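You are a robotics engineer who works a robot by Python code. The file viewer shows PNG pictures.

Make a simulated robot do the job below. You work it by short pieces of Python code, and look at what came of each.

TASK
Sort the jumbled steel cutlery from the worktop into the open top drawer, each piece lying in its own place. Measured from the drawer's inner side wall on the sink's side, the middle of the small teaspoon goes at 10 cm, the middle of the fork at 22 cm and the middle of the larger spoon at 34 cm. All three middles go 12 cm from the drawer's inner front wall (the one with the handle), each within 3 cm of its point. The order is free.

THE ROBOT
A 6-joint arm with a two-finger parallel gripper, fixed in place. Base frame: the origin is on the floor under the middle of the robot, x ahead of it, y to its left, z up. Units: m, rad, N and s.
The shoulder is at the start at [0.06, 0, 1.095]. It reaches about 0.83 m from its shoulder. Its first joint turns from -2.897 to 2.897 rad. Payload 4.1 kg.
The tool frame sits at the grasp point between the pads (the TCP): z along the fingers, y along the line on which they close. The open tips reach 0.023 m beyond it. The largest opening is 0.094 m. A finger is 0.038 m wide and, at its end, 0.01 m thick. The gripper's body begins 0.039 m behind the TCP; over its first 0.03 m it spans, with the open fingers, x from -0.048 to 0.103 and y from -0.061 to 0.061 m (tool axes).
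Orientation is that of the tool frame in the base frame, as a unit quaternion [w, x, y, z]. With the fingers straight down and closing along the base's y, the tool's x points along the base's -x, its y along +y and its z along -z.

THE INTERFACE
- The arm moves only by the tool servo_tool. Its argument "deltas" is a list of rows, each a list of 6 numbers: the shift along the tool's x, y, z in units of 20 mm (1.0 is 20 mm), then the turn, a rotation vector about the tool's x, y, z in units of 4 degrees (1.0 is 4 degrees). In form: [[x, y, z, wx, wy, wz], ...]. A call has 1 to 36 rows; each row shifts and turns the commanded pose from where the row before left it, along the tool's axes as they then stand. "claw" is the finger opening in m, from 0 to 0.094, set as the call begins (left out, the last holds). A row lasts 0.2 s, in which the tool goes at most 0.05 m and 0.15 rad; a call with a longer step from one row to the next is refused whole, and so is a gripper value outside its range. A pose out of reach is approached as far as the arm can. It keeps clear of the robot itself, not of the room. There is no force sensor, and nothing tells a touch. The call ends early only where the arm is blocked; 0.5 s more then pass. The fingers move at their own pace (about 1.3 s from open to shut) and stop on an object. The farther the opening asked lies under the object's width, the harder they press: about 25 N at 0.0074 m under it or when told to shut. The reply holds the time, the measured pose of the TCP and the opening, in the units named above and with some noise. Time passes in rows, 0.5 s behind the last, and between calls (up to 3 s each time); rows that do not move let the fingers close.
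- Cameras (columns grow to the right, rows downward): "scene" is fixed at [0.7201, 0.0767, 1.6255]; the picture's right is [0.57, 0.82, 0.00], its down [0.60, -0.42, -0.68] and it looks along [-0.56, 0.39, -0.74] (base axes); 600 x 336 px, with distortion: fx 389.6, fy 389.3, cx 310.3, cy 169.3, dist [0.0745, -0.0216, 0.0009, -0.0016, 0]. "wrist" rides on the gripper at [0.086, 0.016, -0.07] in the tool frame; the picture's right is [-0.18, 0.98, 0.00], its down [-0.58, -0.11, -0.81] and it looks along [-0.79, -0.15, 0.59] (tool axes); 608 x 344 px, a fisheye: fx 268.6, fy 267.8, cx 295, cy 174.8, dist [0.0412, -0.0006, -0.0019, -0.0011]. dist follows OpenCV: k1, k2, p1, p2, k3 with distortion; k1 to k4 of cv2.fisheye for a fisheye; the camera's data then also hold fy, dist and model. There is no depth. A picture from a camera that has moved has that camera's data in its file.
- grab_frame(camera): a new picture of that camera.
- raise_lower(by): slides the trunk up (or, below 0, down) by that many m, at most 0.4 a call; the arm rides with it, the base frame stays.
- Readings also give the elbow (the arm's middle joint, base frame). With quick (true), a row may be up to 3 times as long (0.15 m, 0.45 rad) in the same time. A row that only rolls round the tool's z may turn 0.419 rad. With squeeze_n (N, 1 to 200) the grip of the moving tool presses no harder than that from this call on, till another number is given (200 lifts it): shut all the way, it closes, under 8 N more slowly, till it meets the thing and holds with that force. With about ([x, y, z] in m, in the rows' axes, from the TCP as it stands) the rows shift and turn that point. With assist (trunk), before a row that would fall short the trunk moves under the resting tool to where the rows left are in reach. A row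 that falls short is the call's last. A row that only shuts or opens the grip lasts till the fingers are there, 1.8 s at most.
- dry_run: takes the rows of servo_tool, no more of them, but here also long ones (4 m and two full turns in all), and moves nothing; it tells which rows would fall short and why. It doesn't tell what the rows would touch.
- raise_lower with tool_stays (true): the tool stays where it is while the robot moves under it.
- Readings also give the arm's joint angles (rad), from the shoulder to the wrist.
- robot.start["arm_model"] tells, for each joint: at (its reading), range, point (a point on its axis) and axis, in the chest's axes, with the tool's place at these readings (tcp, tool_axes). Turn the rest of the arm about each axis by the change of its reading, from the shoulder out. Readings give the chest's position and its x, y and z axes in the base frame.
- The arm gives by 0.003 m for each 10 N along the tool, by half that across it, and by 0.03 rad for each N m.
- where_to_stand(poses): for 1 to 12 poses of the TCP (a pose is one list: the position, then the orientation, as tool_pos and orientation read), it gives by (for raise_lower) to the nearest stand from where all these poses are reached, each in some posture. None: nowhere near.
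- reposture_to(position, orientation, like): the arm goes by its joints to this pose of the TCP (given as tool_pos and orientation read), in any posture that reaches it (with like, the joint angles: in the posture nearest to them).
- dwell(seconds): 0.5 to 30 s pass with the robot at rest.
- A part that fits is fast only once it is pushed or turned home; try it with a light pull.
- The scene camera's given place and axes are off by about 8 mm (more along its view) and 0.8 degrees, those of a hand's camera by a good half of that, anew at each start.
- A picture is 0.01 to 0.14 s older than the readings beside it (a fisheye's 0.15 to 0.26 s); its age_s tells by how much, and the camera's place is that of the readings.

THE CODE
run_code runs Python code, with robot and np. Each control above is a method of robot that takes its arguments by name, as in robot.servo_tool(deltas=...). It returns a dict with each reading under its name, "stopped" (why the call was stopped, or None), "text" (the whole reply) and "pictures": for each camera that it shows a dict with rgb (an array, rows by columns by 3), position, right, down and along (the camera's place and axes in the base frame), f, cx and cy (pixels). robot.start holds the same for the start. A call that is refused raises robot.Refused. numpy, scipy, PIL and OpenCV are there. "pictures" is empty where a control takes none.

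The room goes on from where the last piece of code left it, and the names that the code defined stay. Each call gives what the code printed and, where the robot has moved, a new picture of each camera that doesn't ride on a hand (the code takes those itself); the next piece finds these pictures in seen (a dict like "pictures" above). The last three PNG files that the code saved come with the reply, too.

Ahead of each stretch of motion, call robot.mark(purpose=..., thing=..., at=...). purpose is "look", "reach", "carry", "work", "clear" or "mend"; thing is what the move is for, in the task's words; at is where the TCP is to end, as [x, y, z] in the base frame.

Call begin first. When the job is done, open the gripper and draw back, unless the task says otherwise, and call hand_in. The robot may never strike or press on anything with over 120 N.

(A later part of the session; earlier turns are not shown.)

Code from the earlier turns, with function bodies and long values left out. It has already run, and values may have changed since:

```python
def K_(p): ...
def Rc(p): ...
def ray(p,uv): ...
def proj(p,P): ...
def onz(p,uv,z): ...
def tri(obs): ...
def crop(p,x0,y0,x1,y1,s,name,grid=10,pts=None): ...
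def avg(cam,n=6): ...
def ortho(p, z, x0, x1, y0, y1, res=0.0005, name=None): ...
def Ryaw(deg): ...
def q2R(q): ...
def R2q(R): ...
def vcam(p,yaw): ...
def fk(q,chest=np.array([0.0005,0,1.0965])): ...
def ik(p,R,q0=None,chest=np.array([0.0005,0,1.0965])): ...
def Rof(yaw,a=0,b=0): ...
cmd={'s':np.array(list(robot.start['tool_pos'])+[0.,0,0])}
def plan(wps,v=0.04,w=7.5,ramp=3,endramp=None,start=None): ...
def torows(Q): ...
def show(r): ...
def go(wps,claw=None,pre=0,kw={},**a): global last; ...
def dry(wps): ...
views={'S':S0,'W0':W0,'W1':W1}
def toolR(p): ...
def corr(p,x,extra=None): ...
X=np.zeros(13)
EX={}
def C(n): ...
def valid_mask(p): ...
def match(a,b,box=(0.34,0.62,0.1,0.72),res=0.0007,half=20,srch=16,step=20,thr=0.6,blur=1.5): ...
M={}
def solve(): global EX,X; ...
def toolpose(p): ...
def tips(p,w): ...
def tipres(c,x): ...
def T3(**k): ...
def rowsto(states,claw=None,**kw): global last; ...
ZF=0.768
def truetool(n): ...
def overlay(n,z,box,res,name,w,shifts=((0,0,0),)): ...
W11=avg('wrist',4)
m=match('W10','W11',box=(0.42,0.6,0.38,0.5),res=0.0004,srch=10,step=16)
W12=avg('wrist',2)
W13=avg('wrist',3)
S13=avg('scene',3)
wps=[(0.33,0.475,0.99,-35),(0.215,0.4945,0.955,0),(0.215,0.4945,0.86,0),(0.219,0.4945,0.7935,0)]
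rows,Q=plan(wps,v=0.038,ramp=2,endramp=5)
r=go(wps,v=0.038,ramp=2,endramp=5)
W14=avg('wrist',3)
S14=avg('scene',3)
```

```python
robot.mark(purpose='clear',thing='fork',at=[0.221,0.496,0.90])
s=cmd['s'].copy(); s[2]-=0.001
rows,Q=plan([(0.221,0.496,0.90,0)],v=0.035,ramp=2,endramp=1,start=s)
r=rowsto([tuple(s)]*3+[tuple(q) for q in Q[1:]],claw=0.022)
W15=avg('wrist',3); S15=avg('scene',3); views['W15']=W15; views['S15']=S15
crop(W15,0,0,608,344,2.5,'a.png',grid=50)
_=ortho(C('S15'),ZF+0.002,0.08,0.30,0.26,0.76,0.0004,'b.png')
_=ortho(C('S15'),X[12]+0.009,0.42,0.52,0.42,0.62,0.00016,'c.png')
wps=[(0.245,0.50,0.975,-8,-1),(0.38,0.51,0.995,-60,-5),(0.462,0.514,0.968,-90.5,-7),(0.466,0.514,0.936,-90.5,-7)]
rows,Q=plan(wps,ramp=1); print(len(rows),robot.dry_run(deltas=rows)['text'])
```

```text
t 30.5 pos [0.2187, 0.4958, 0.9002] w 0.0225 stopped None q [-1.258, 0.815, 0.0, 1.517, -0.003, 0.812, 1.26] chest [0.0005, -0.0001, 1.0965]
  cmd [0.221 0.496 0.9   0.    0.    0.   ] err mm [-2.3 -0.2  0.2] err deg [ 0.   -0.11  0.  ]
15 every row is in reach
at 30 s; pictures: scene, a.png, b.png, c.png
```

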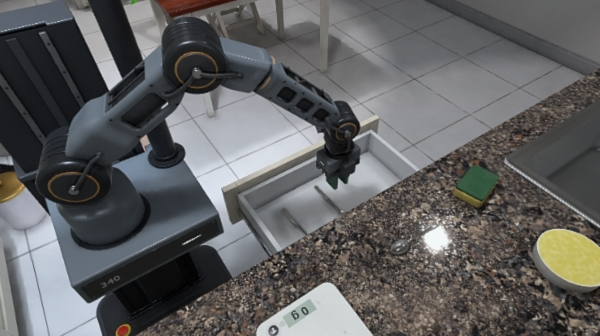

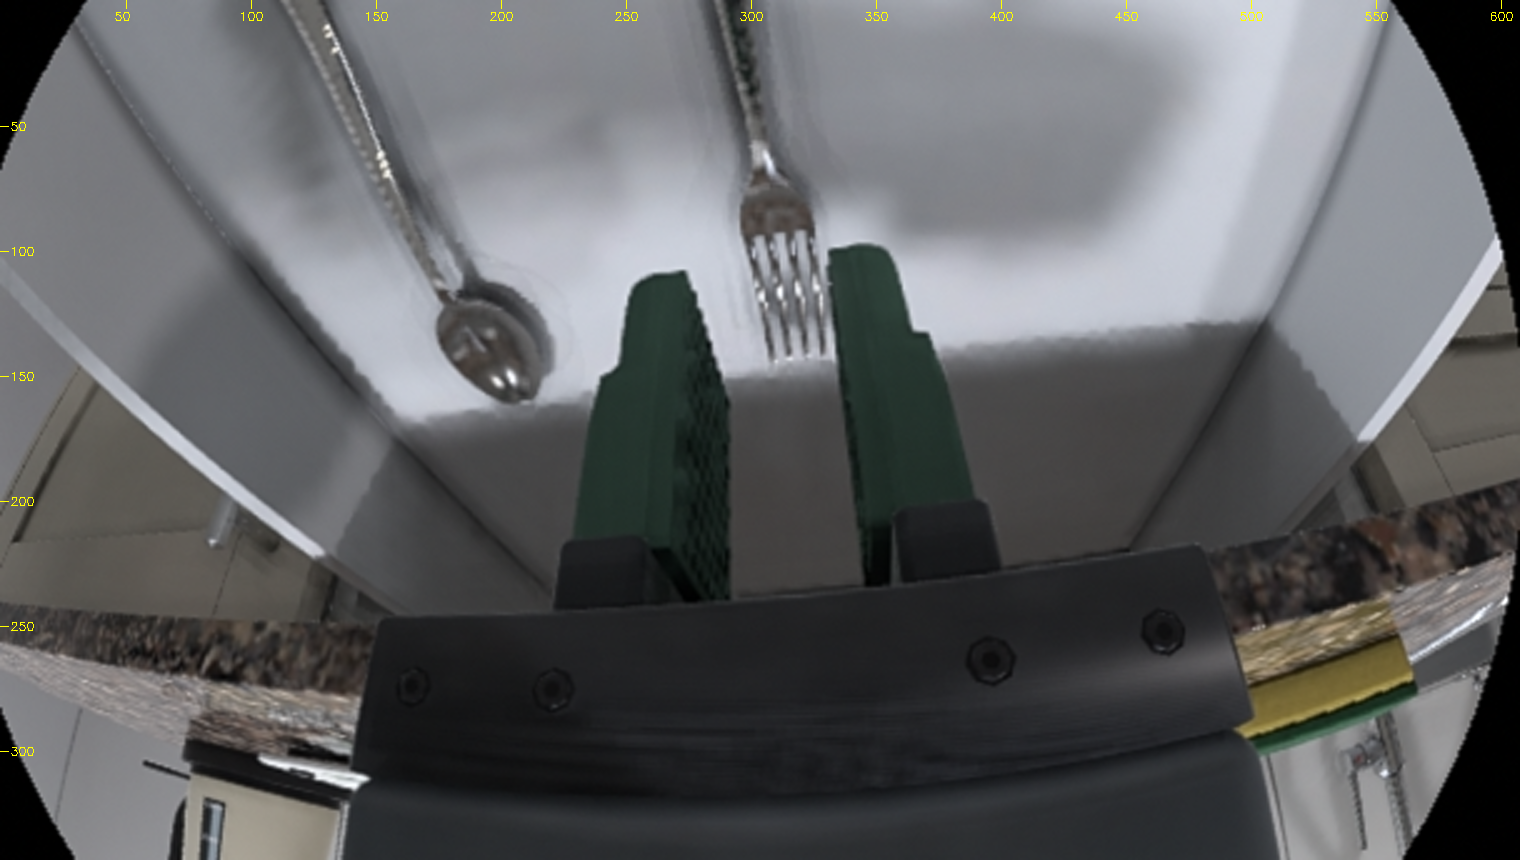

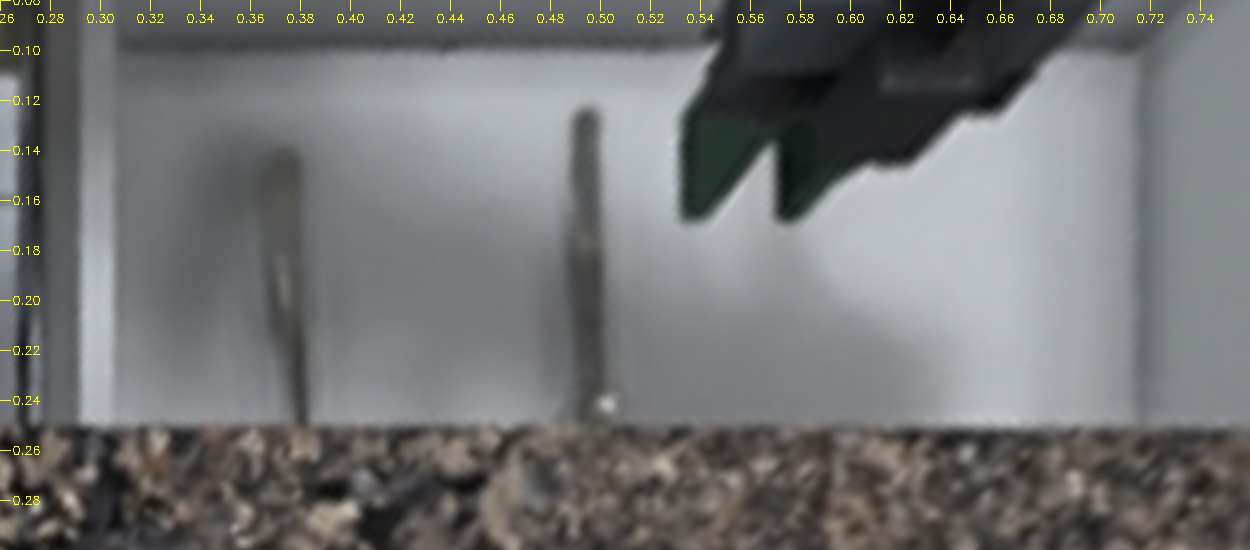

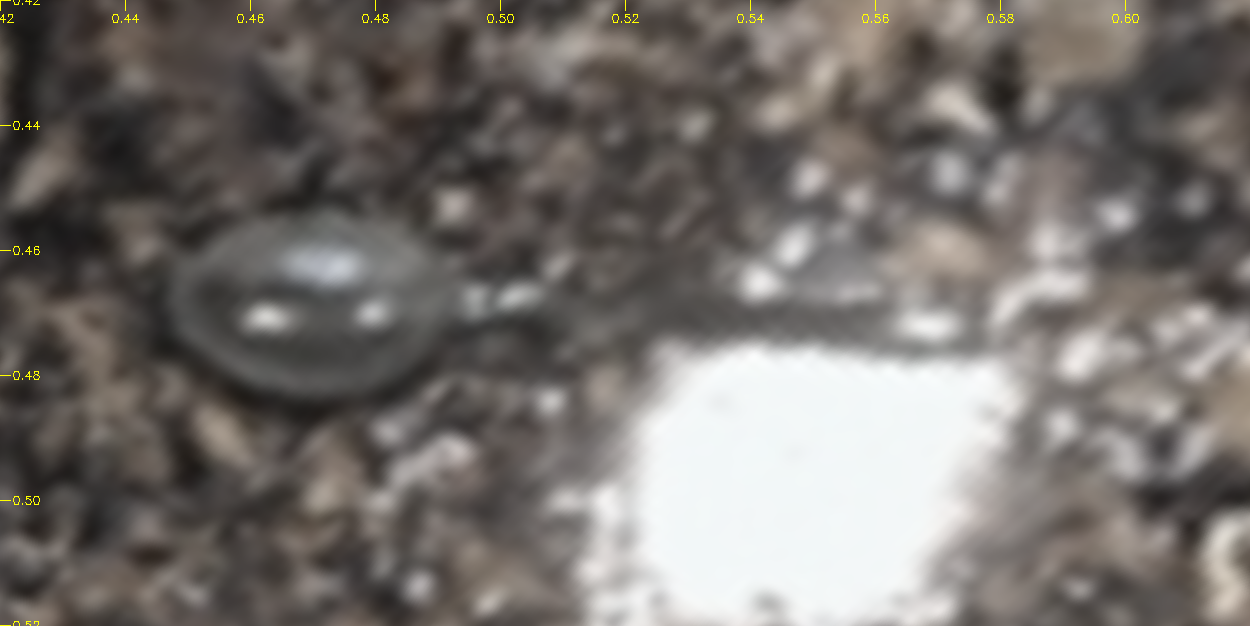

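```python
robot.mark(purpose='reach',thing='small teaspoon',at=[0.466,0.515,0.9363])
r=go([(0.245,0.50,0.975,-8,-1),(0.38,0.51,0.99,-62,-5),(0.4635,0.515,0.962,-90.5,-7)],claw=0.016,ramp=1,endramp=3)
W16=avg('wrist',4); S16=avg('scene',3); views['W16']=W16; views['S16']=S16
views.pop('W14',None); views.pop('W15',None)
for a in ('W9','W1'):
    m=match(a,'W16',box=(0.36,0.58,0.40,0.58),res=0.0005,srch=10,step=16); M[(a,'W16')]=m; print(a,len(m),np.median(m[:,6:],0).round(4))
solve()
overlay('W16',X[12]+0.009,(0.425,0.515,0.43,0.58),0.00012,'b.png',0.016)
crop(W16,0,0,608,344,2.5,'a.png',grid=50)
```

```text
t 33.9 pos [0.464, 0.5155, 0.9627] w 0.0164 stopped None q [-0.932, 1.211, 0.0, 0.562, -0.101, 1.3, 2.532] chest [0.0004, -0.0001, 1.0965]
  cmd [  0.4635   0.515    0.962  -90.5     -7.       0.    ] err mm [0.5 0.5 0.7] err deg [-0.3   0.35  0.16]
W9 64 [-0.0004  0.0002]
W1 193 [-0.0002  0.    ]
scene [ 9.9 -7.8  6.7] [-0.06  0.54  0.31] wrist [ 2.4 -6.1  3.6] [-0.39 -0.36  0.08] z 0.9106 sd [1.6 1.4 1.3 1.6 1.8 1.7 0.4 0.4 0.5 0.8 1.  1.5 0.5] cost 114.3
  S W0 198 med abs mm [0.28 0.17]
  S W1 237 med abs mm [0.12 0.12]
  W0 W1 219 med abs mm [0.53 0.27]
  S W2 102 med abs mm [0.11 0.13]
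  W1 W2 90 med abs mm [0.16 0.22]
  W2 W3 105 med abs mm [0.07 0.04]
  W1 W3 16 med abs mm [0.1  0.11]
  S W9 213 med abs mm [0.09 0.14]
  W1 W9 168 med abs mm [0.1  0.08]
  W2 W9 45 med abs mm [0.14 0.12]
  W9 W10 298 med abs mm [0.06 0.17]
  W10 W11 170 med abs mm [0.1  0.12]
  W9 W16 64 med abs mm [0.08 0.08]
  W1 W16 193 med abs mm [0.07 0.08]
  W0 [ 0.1  0.1 -0. ] [ 0.05 -0.09 -0.05]
  W1 [-0.3 -0.4 -0. ] [0.08 0.07 0.07]
  W2 [ 0.5  0.4 -1.2] [ 0.09 -0.02 -0.19]
  W3 [0.2 0.5 0.3] [ 0.01 -0.02 -0.  ]
  W9 [-0.9  0.   0.3] [-0.15  0.22  0.26]
  W10 [0.7 0.5 0.5] [ 0.03 -0.09 -0.02]
  W11 [-0.6 -1.3 -0. ] [-0.05  0.02 -0.06]
  W16 [0.1 0.1 0.1] [ 0.01 -0.07 -0.02]
true tool [0.4637 0.5139 0.963 ]
at 34 s; pictures: scene, b.png, a.png
```

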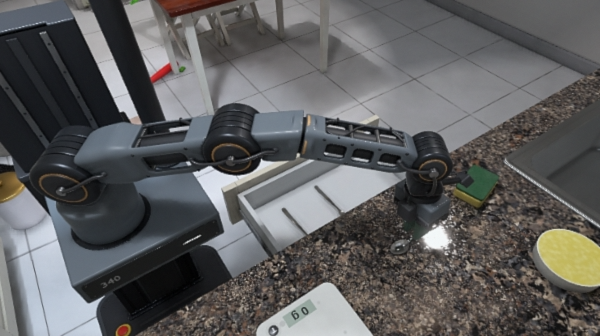

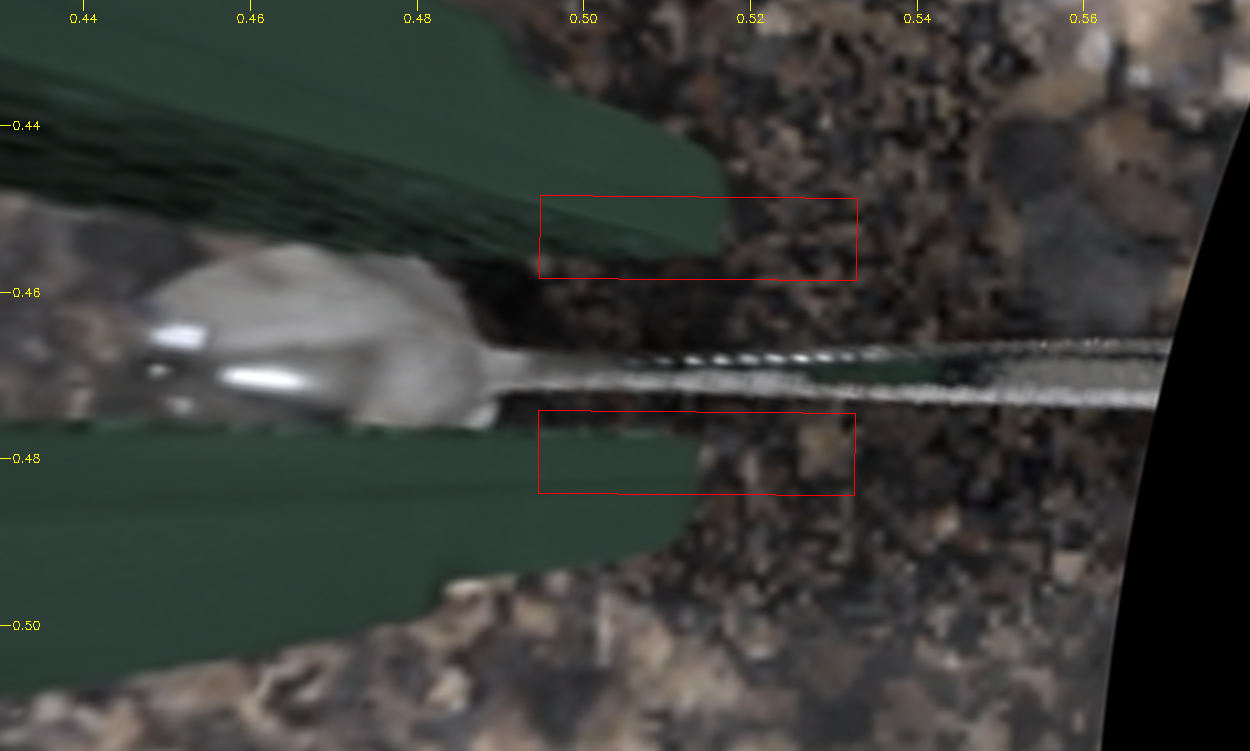

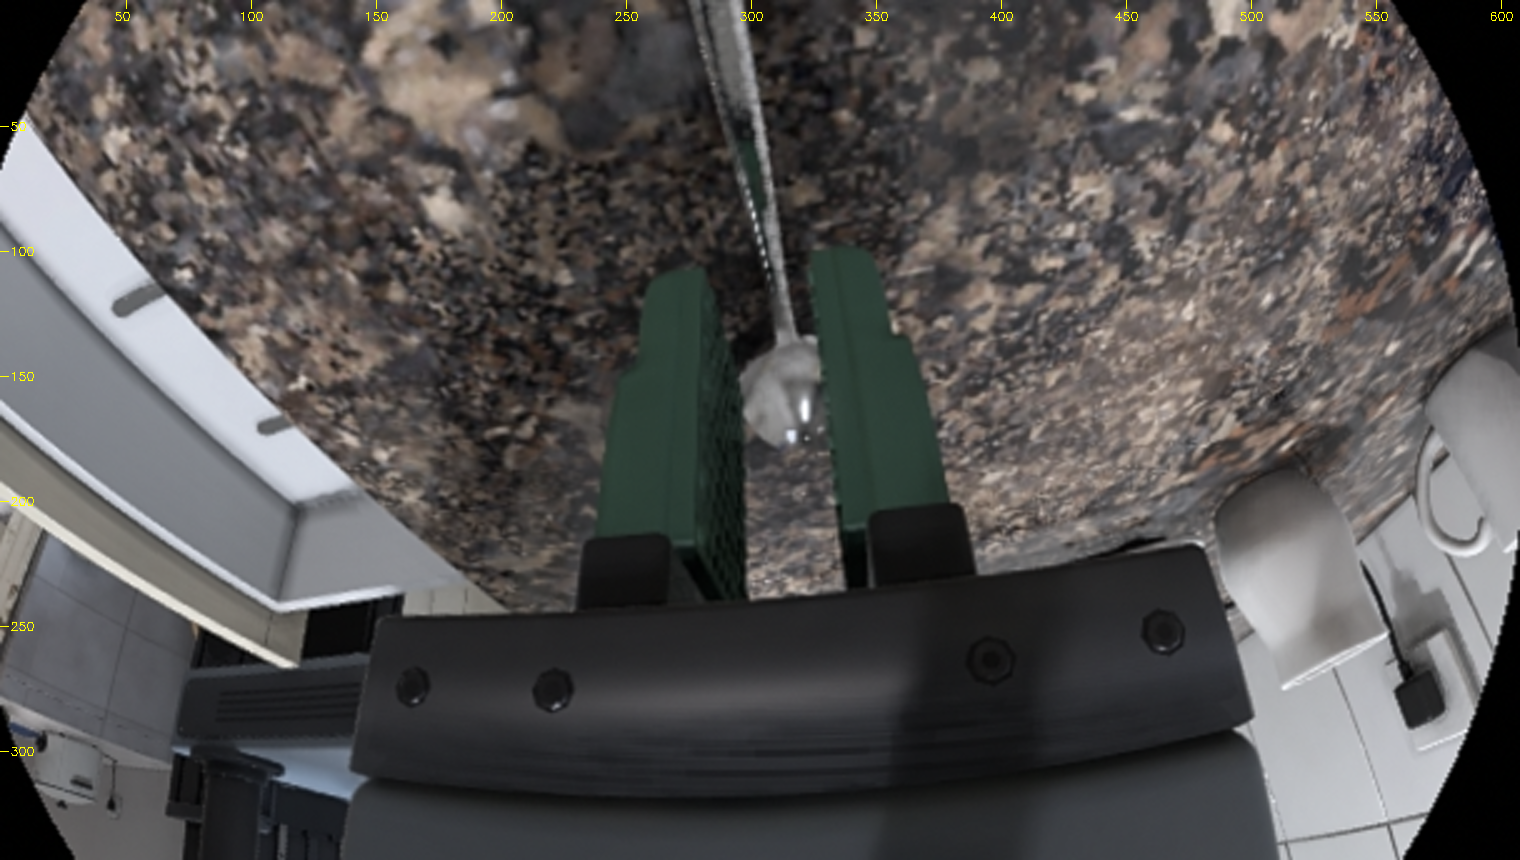

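```python
r=go([(0.4668,0.515,0.9357,-90.5,-7)],v=0.011,ramp=1,endramp=2)
W17=avg('wrist',4); views['W17']=W17
m=match('W16','W17',box=(0.40,0.55,0.45,0.58),res=0.0004,srch=10,step=16); M[('W16','W17')]=m; print(len(m),np.median(m[:,6:],0).round(4))
solve()
overlay('W17',X[12]+0.009,(0.425,0.515,0.43,0.58),0.00012,'b.png',0.016)
crop(W17,150,0,470,250,4,'a.png',grid=20)
```

```text
t 35.1 pos [0.4669, 0.5147, 0.9358] w 0.0164 stopped None q [-0.927, 1.257, 0.0, 0.555, -0.103, 1.262, 2.531] chest [0.0006, 0.0001, 1.0965]
  cmd [  0.4668   0.515    0.9357 -90.5     -7.       0.    ] err mm [ 0.1 -0.3  0.1] err deg [-0.06  0.27  0.17]
132 [-0.0008  0.001 ]
scene [10.1 -7.7  6.8] [-0.06  0.54  0.33] wrist [ 2.5 -6.1  3.5] [-0.4  -0.37  0.06] z 0.9104 sd [1.6 1.4 1.3 1.6 1.8 1.6 0.4 0.4 0.5 0.8 0.9 1.5 0.5] cost 117.7
  S W0 198 med abs mm [0.28 0.17]
  S W1 237 med abs mm [0.12 0.12]
  W0 W1 219 med abs mm [0.52 0.27]
  S W2 102 med abs mm [0.11 0.12]
  W1 W2 90 med abs mm [0.15 0.22]
  W2 W3 105 med abs mm [0.07 0.04]
  W1 W3 16 med abs mm [0.11 0.11]
  S W9 213 med abs mm [0.09 0.14]
  W1 W9 168 med abs mm [0.1  0.08]
  W2 W9 45 med abs mm [0.15 0.12]
  W9 W10 298 med abs mm [0.06 0.17]
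  W10 W11 170 med abs mm [0.1  0.12]
  W9 W16 64 med abs mm [0.09 0.09]
  W1 W16 193 med abs mm [0.07 0.07]
  W16 W17 132 med abs mm [0.06 0.1 ]
  W0 [ 0.1  0.1 -0. ] [ 0.04 -0.08 -0.05]
  W1 [-0.3 -0.4 -0.1] [0.08 0.09 0.07]
  W2 [ 0.4  0.4 -1.3] [ 0.1  -0.01 -0.19]
  W3 [0.2 0.5 0.2] [ 0.02 -0.02 -0.  ]
  W9 [-1.   0.1  0.2] [-0.15  0.23  0.27]
  W10 [0.7 0.6 0.4] [ 0.04 -0.09 -0.02]
  W11 [-0.7 -1.2 -0.1] [-0.04  0.02 -0.06]
  W16 [ 0.   0.1 -0. ] [ 0.01 -0.06 -0.01]
  W17 [ 0.4 -0.1  0.8] [-0.06 -0.06 -0.01]
true tool [0.4676 0.5134 0.9368]
at 35 s; pictures: scene, b.png, a.png
```

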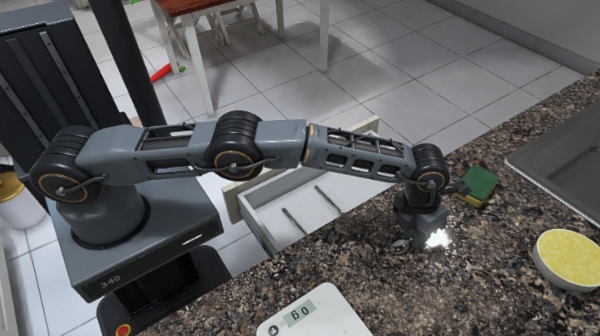

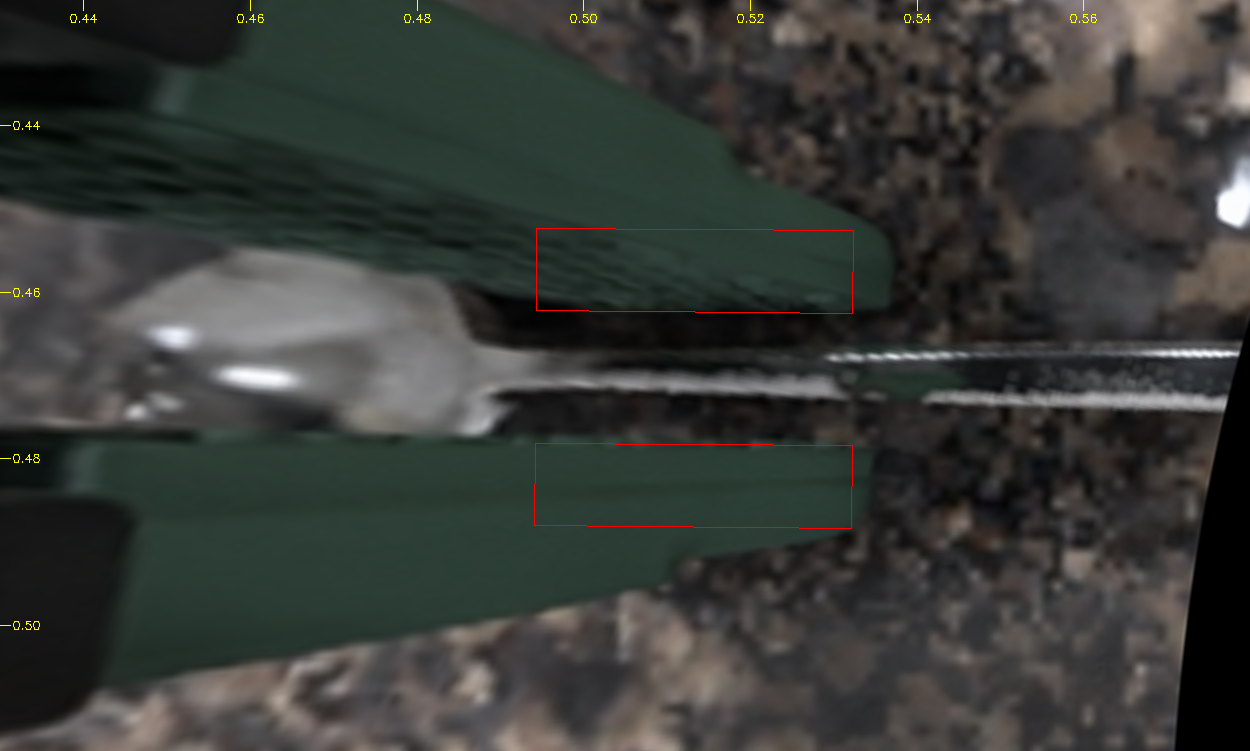

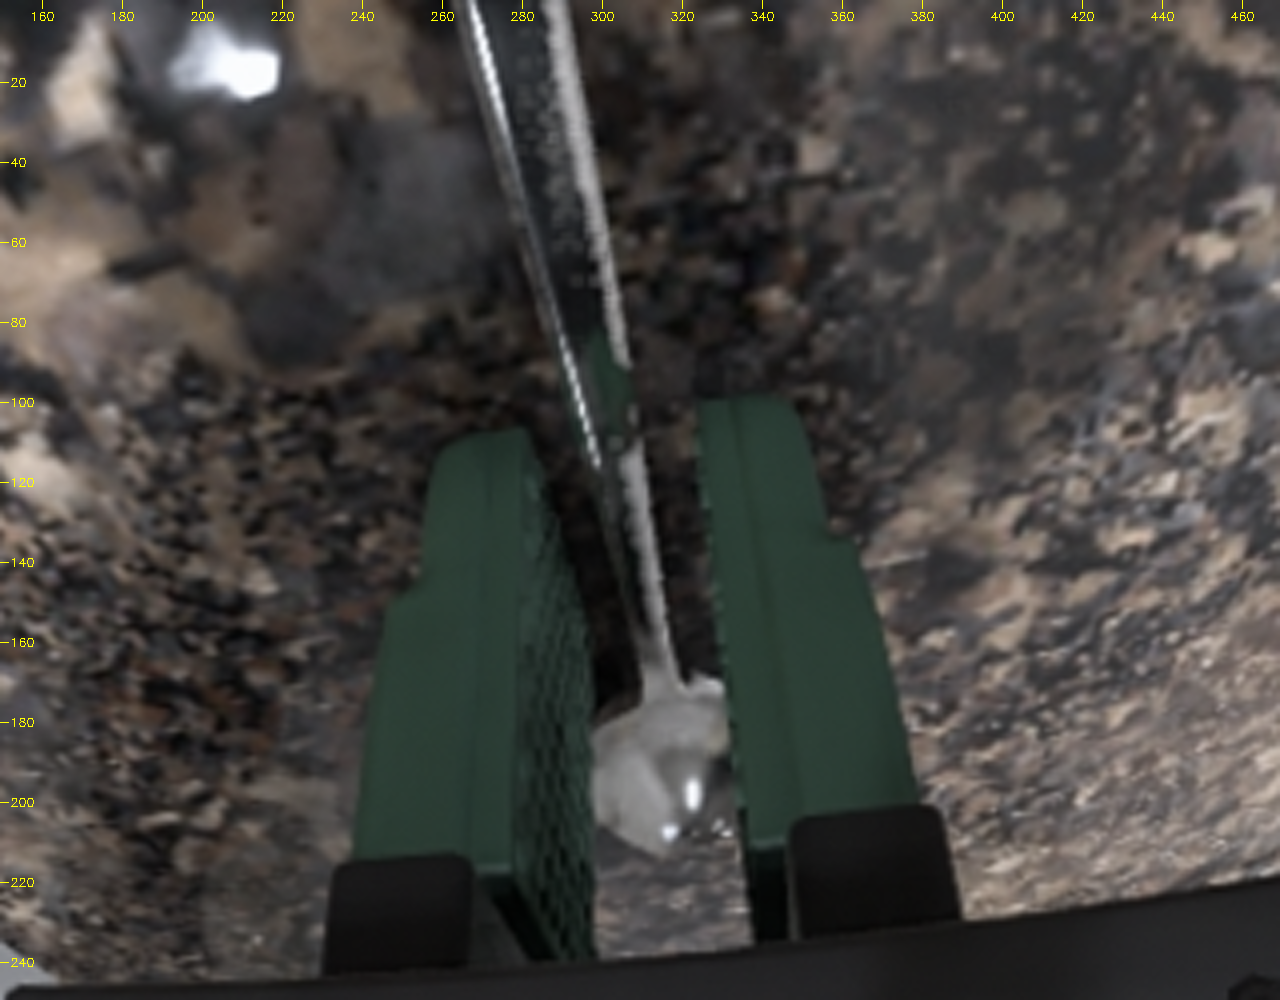

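```python
r=rowsto([tuple(cmd['s'])],claw=0.0)
W18=avg('wrist',2); print(toolpose(W18)[0].round(4))
assert 0.002<r['width']<0.012
robot.mark(purpose='carry',thing='small teaspoon',at=[0.220,0.612,0.794])
r=go([(0.4645,0.515,0.953,-90.5,-7),(0.459,0.516,0.972,-90.5,-7)],v=0.022,ramp=2,endramp=1)
W19=avg('wrist',3); S19=avg('scene',3)
crop(W18,150,0,470,250,4,'a.png',grid=20)
crop(W19,150,0,470,250,4,'b.png',grid=20)
crop(S19,360,160,490,290,8,'c.png')
```

```text
t 35.8 pos [0.4668, 0.5151, 0.9362] w 0.0058 stopped None q [-0.929, 1.258, 0.0, 0.55, -0.103, 1.265, 2.531] chest [0.0006, 0.0001, 1.0965]
  cmd [  0.4668   0.515    0.9357 -90.5     -7.       0.    ] err mm [0.  0.1 0.5] err deg [-0.23  0.11  0.24]
[0.4672 0.514  0.9364]
t 36.9 pos [0.4585, 0.5159, 0.9715] w 0.0058 stopped None q [-0.941, 1.182, 0.0, 0.593, -0.103, 1.302, 2.539] chest [0.0007, 0.0002, 1.0965]
  cmd [  0.459   0.516   0.972 -90.5    -7.      0.   ] err mm [-0.5 -0.1 -0.5] err deg [-0.3   0.19  0.16]
at 37 s; pictures: scene, a.png, b.png, c.png
```

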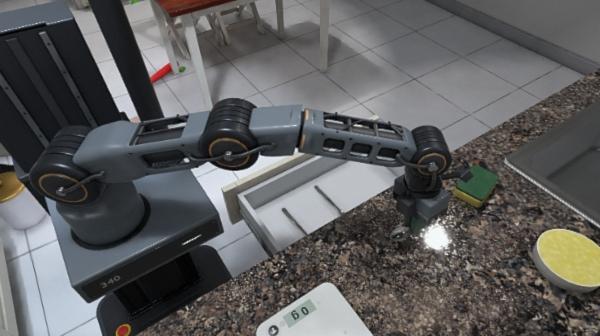

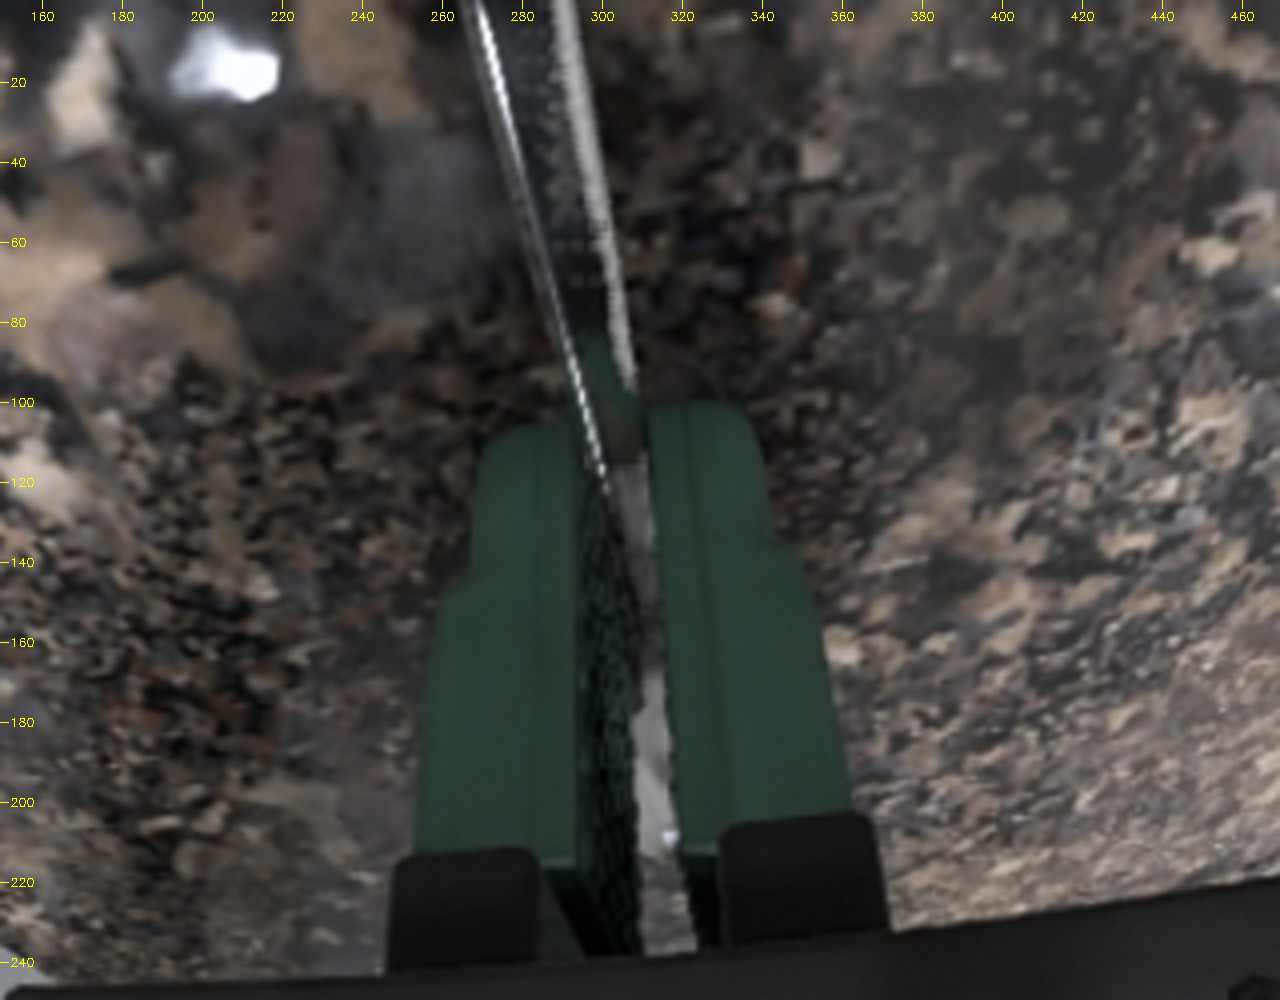

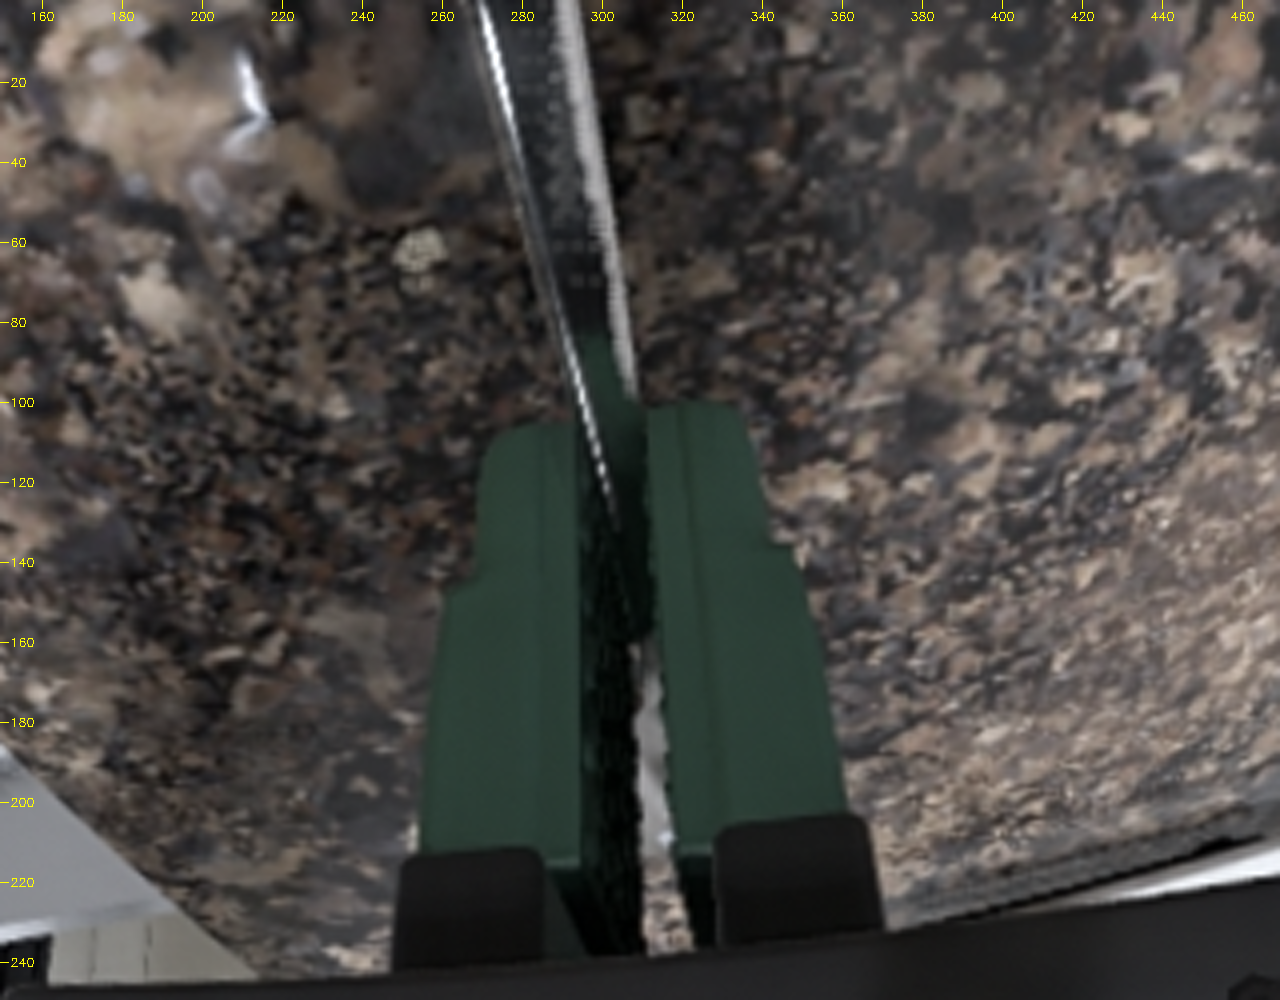

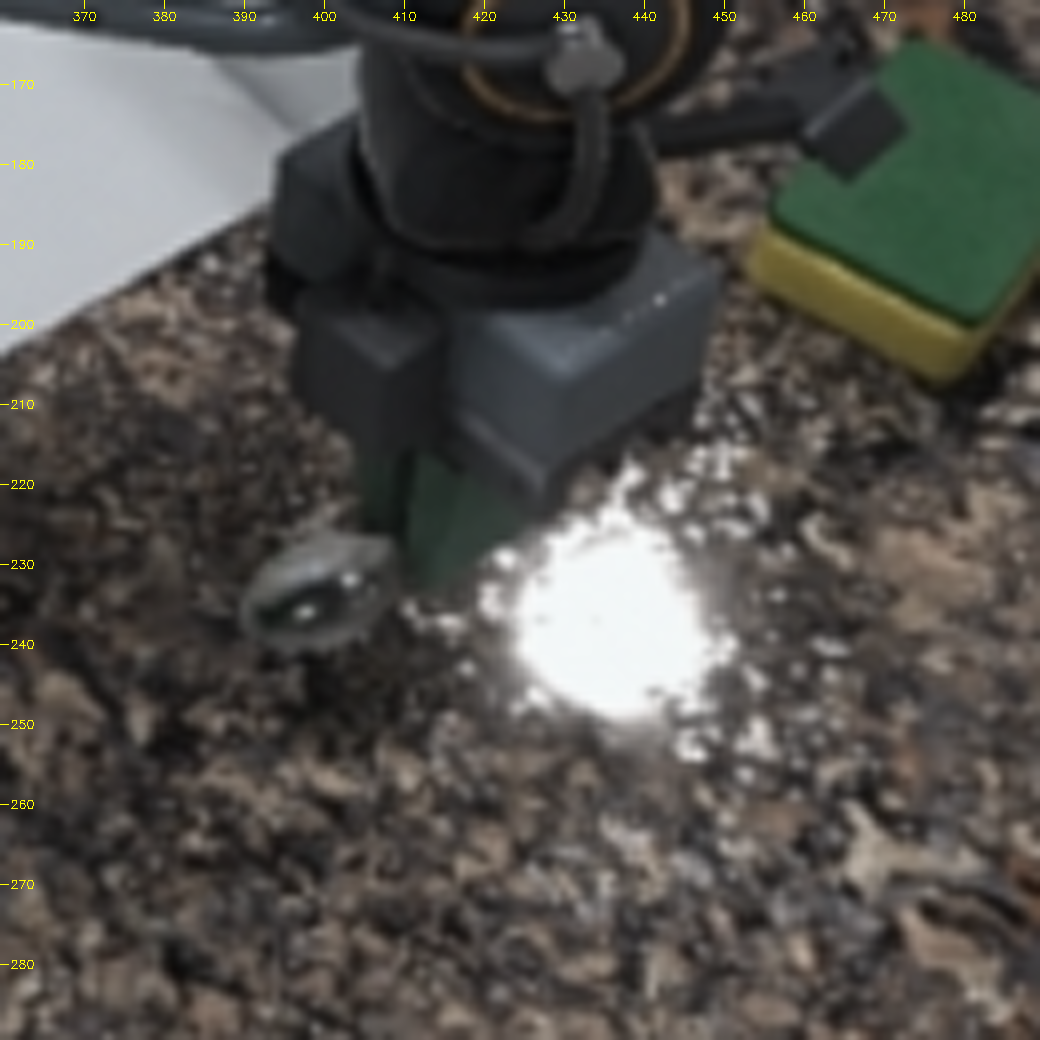

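```python
robot.mark(purpose='carry',thing='small teaspoon',at=[0.220,0.612,0.794])
wps=[(0.32,0.58,0.985,-40,-7),(0.219,0.610,0.95,0,-7),(0.219,0.611,0.86,0,-7),(0.220,0.612,0.794,0,-7)]
rows,Q=plan(wps,v=0.038,ramp=2,endramp=5); t=robot.dry_run(deltas=rows)['text']; print(len(rows),t, min(ik(q[:3],Rof(*q[3:]))[0][3] for q in Q))
assert 'every row' in t
r=go(wps,v=0.038,ramp=2,endramp=5)
W20=avg('wrist',3); S20=avg('scene',3); views['W20']=W20
print(toolpose(W20)[0].round(4))
crop(W20,0,0,608,344,2.5,'a.png',grid=50)
crop(S20,220,90,460,290,6,'b.png')
```

```text
20 every row is in reach 0.6038590747890236
t 41.2 pos [0.221, 0.6111, 0.7931] w 0.0058 stopped None q [-1.304, 1.347, 0.0, 0.819, 0.042, 0.859, 1.279] chest [0.0005, 0.0002, 1.0966]
  cmd [ 0.22   0.612  0.794  0.    -7.     0.   ] err mm [ 1.  -0.9 -0.9] err deg [-0.12  0.    0.  ]
[0.2207 0.611  0.7948]
at 41 s; pictures: scene, a.png, b.png
```

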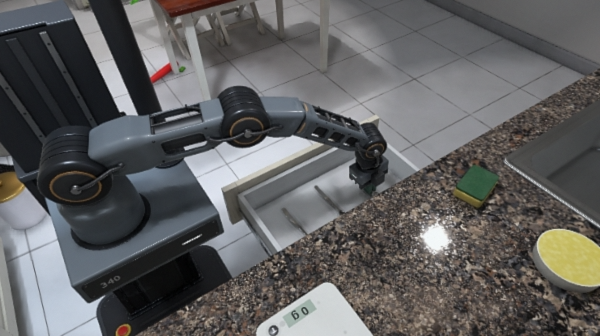

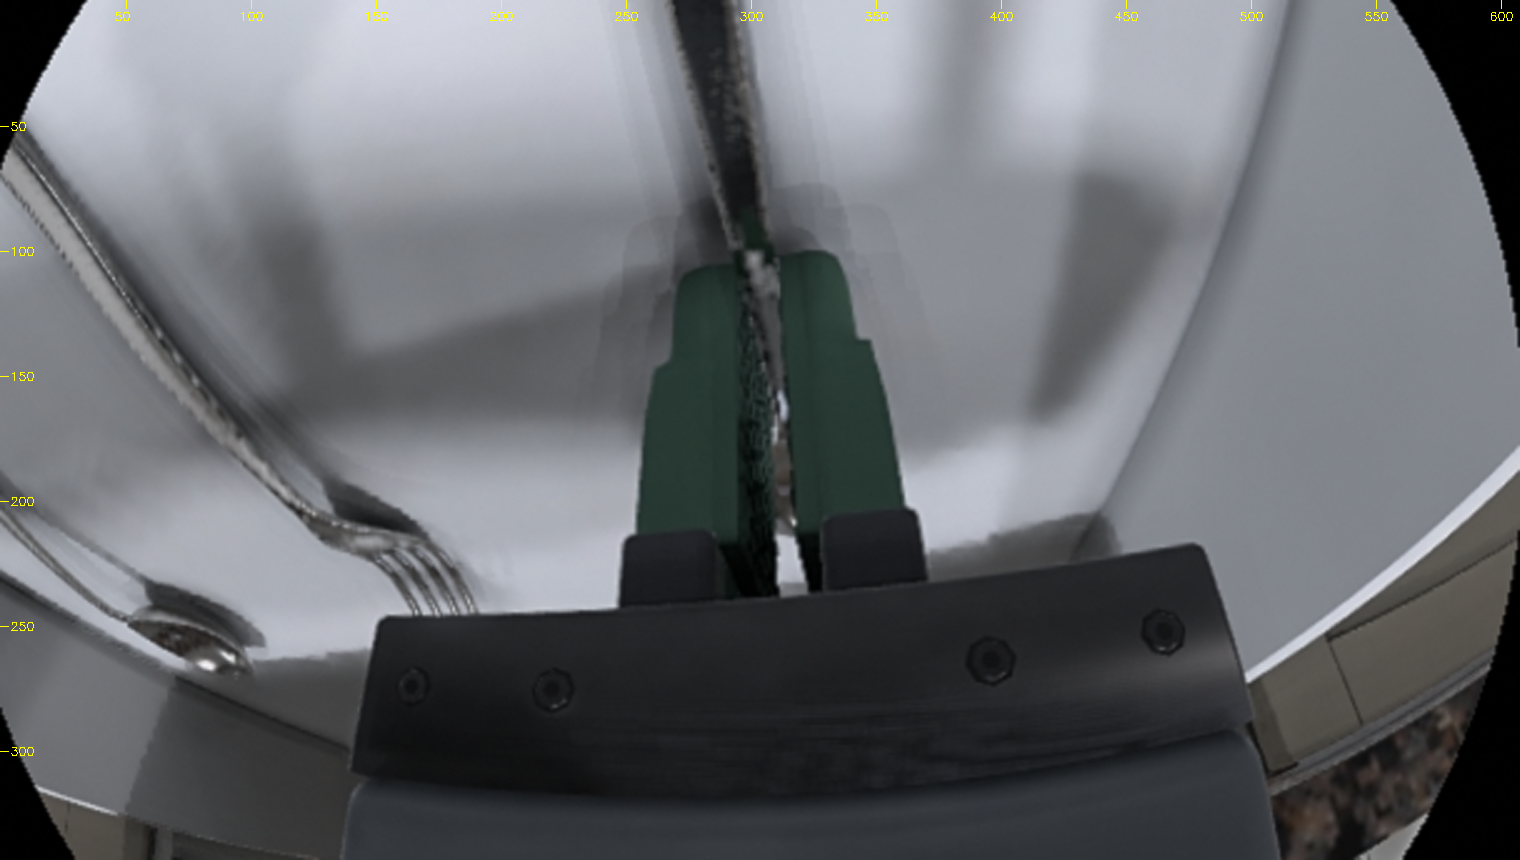

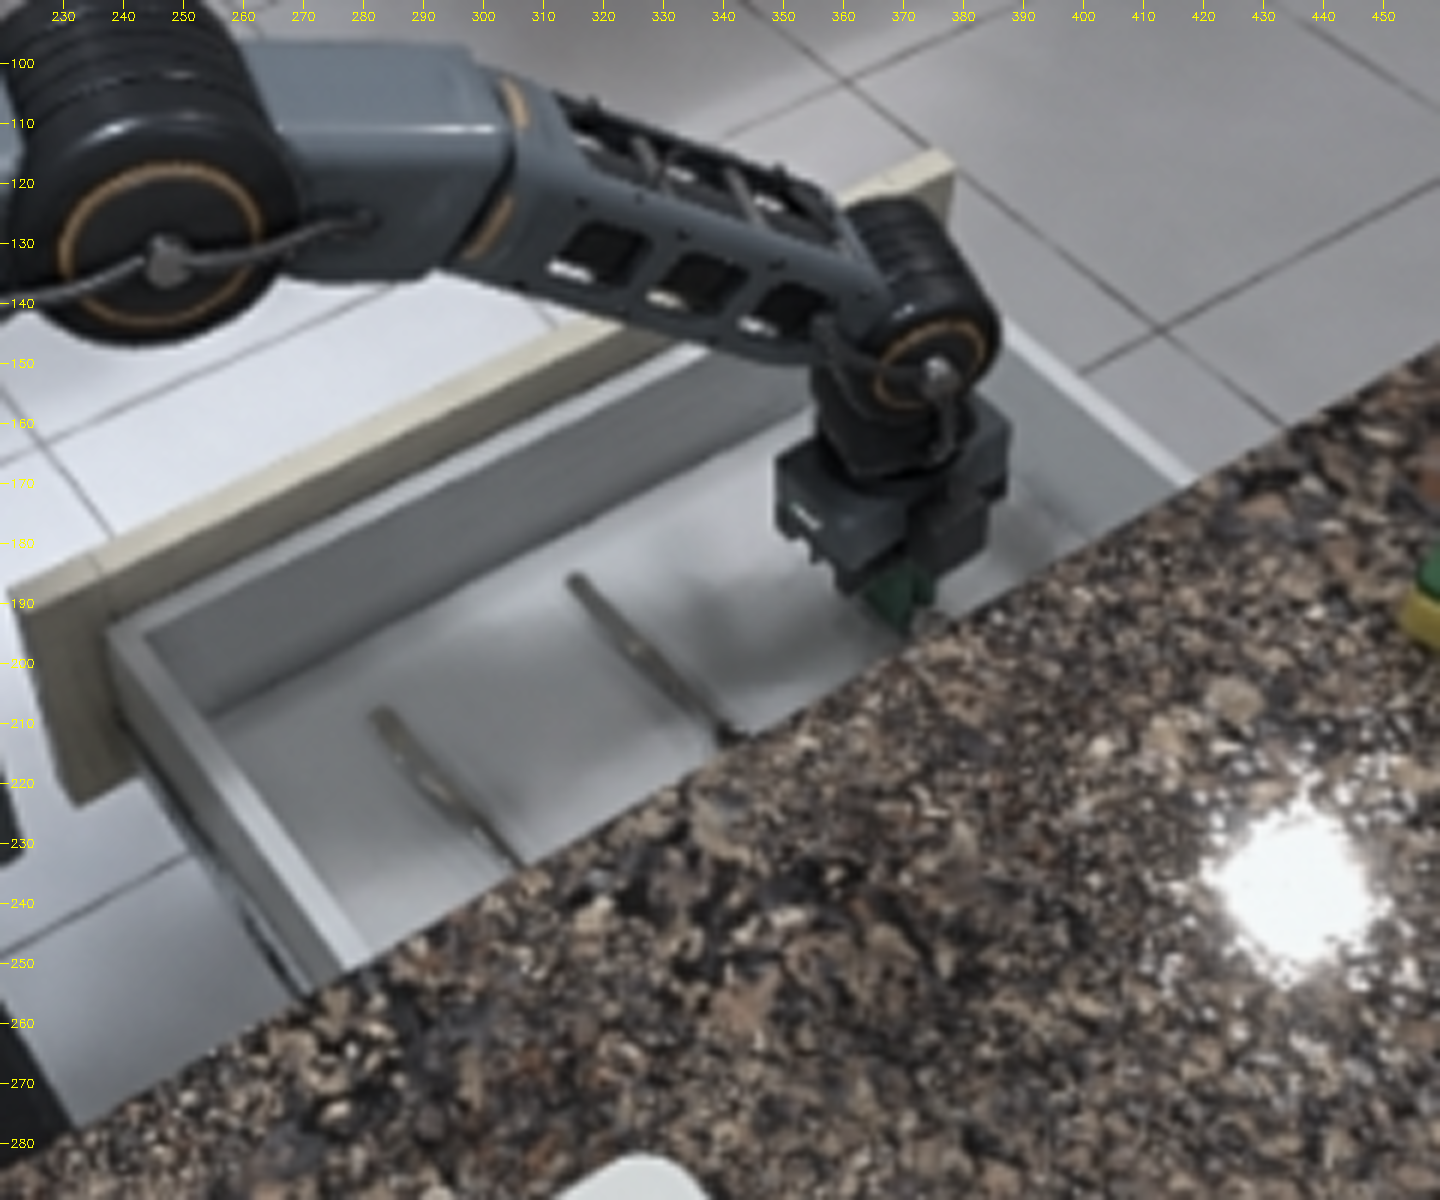

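```python
robot.mark(purpose='clear',thing='small teaspoon',at=[0.15,0.52,1.04])
r=go([(0.220,0.603,0.87,0,-7)],claw=0.02,pre=3,v=0.035,ramp=2,endramp=1)
W21=avg('wrist',3); views['W21']=W21
r=go([(0.20,0.575,0.95,0,-4),(0.15,0.52,1.04,0,0)],claw=0.094,v=0.038,ramp=1,endramp=3)
W22=avg('wrist',4); S22=avg('scene',4); views['W22']=W22; views['S22']=S22
crop(W22,0,0,608,344,2.5,'a.png',grid=50)
_=ortho(C('S22'),ZF+0.002,0.08,0.30,0.26,0.76,0.0004,'b.png')
_=ortho(C('W22'),ZF+0.010,0.08,0.38,0.26,0.76,0.0004,'c.png')
```

```text
t 43.4 pos [0.2211, 0.6025, 0.8711] w 0.0206 stopped None q [-1.3, 1.131, 0.0, 1.0, 0.042, 0.894, 1.276] chest [0.0005, -0.0001, 1.0965]
  cmd [ 0.22   0.603  0.87   0.    -7.     0.   ] err mm [ 1.1 -0.5  1.1] err deg [-0.  0.  0.]
t 45.3 pos [0.1491, 0.5212, 1.0402] w 0.0937 stopped None q [-1.4, 0.609, 0.0, 1.407, 0.003, 1.122, 1.4] chest [0.0005, 0.0001, 1.0965]
  cmd [ 0.15  0.52  1.04  0.   -0.    0.  ] err mm [-0.9  1.2  0.2] err deg [0.11 0.11 0.  ]
at 45 s; pictures: scene, a.png, b.png, c.png
```

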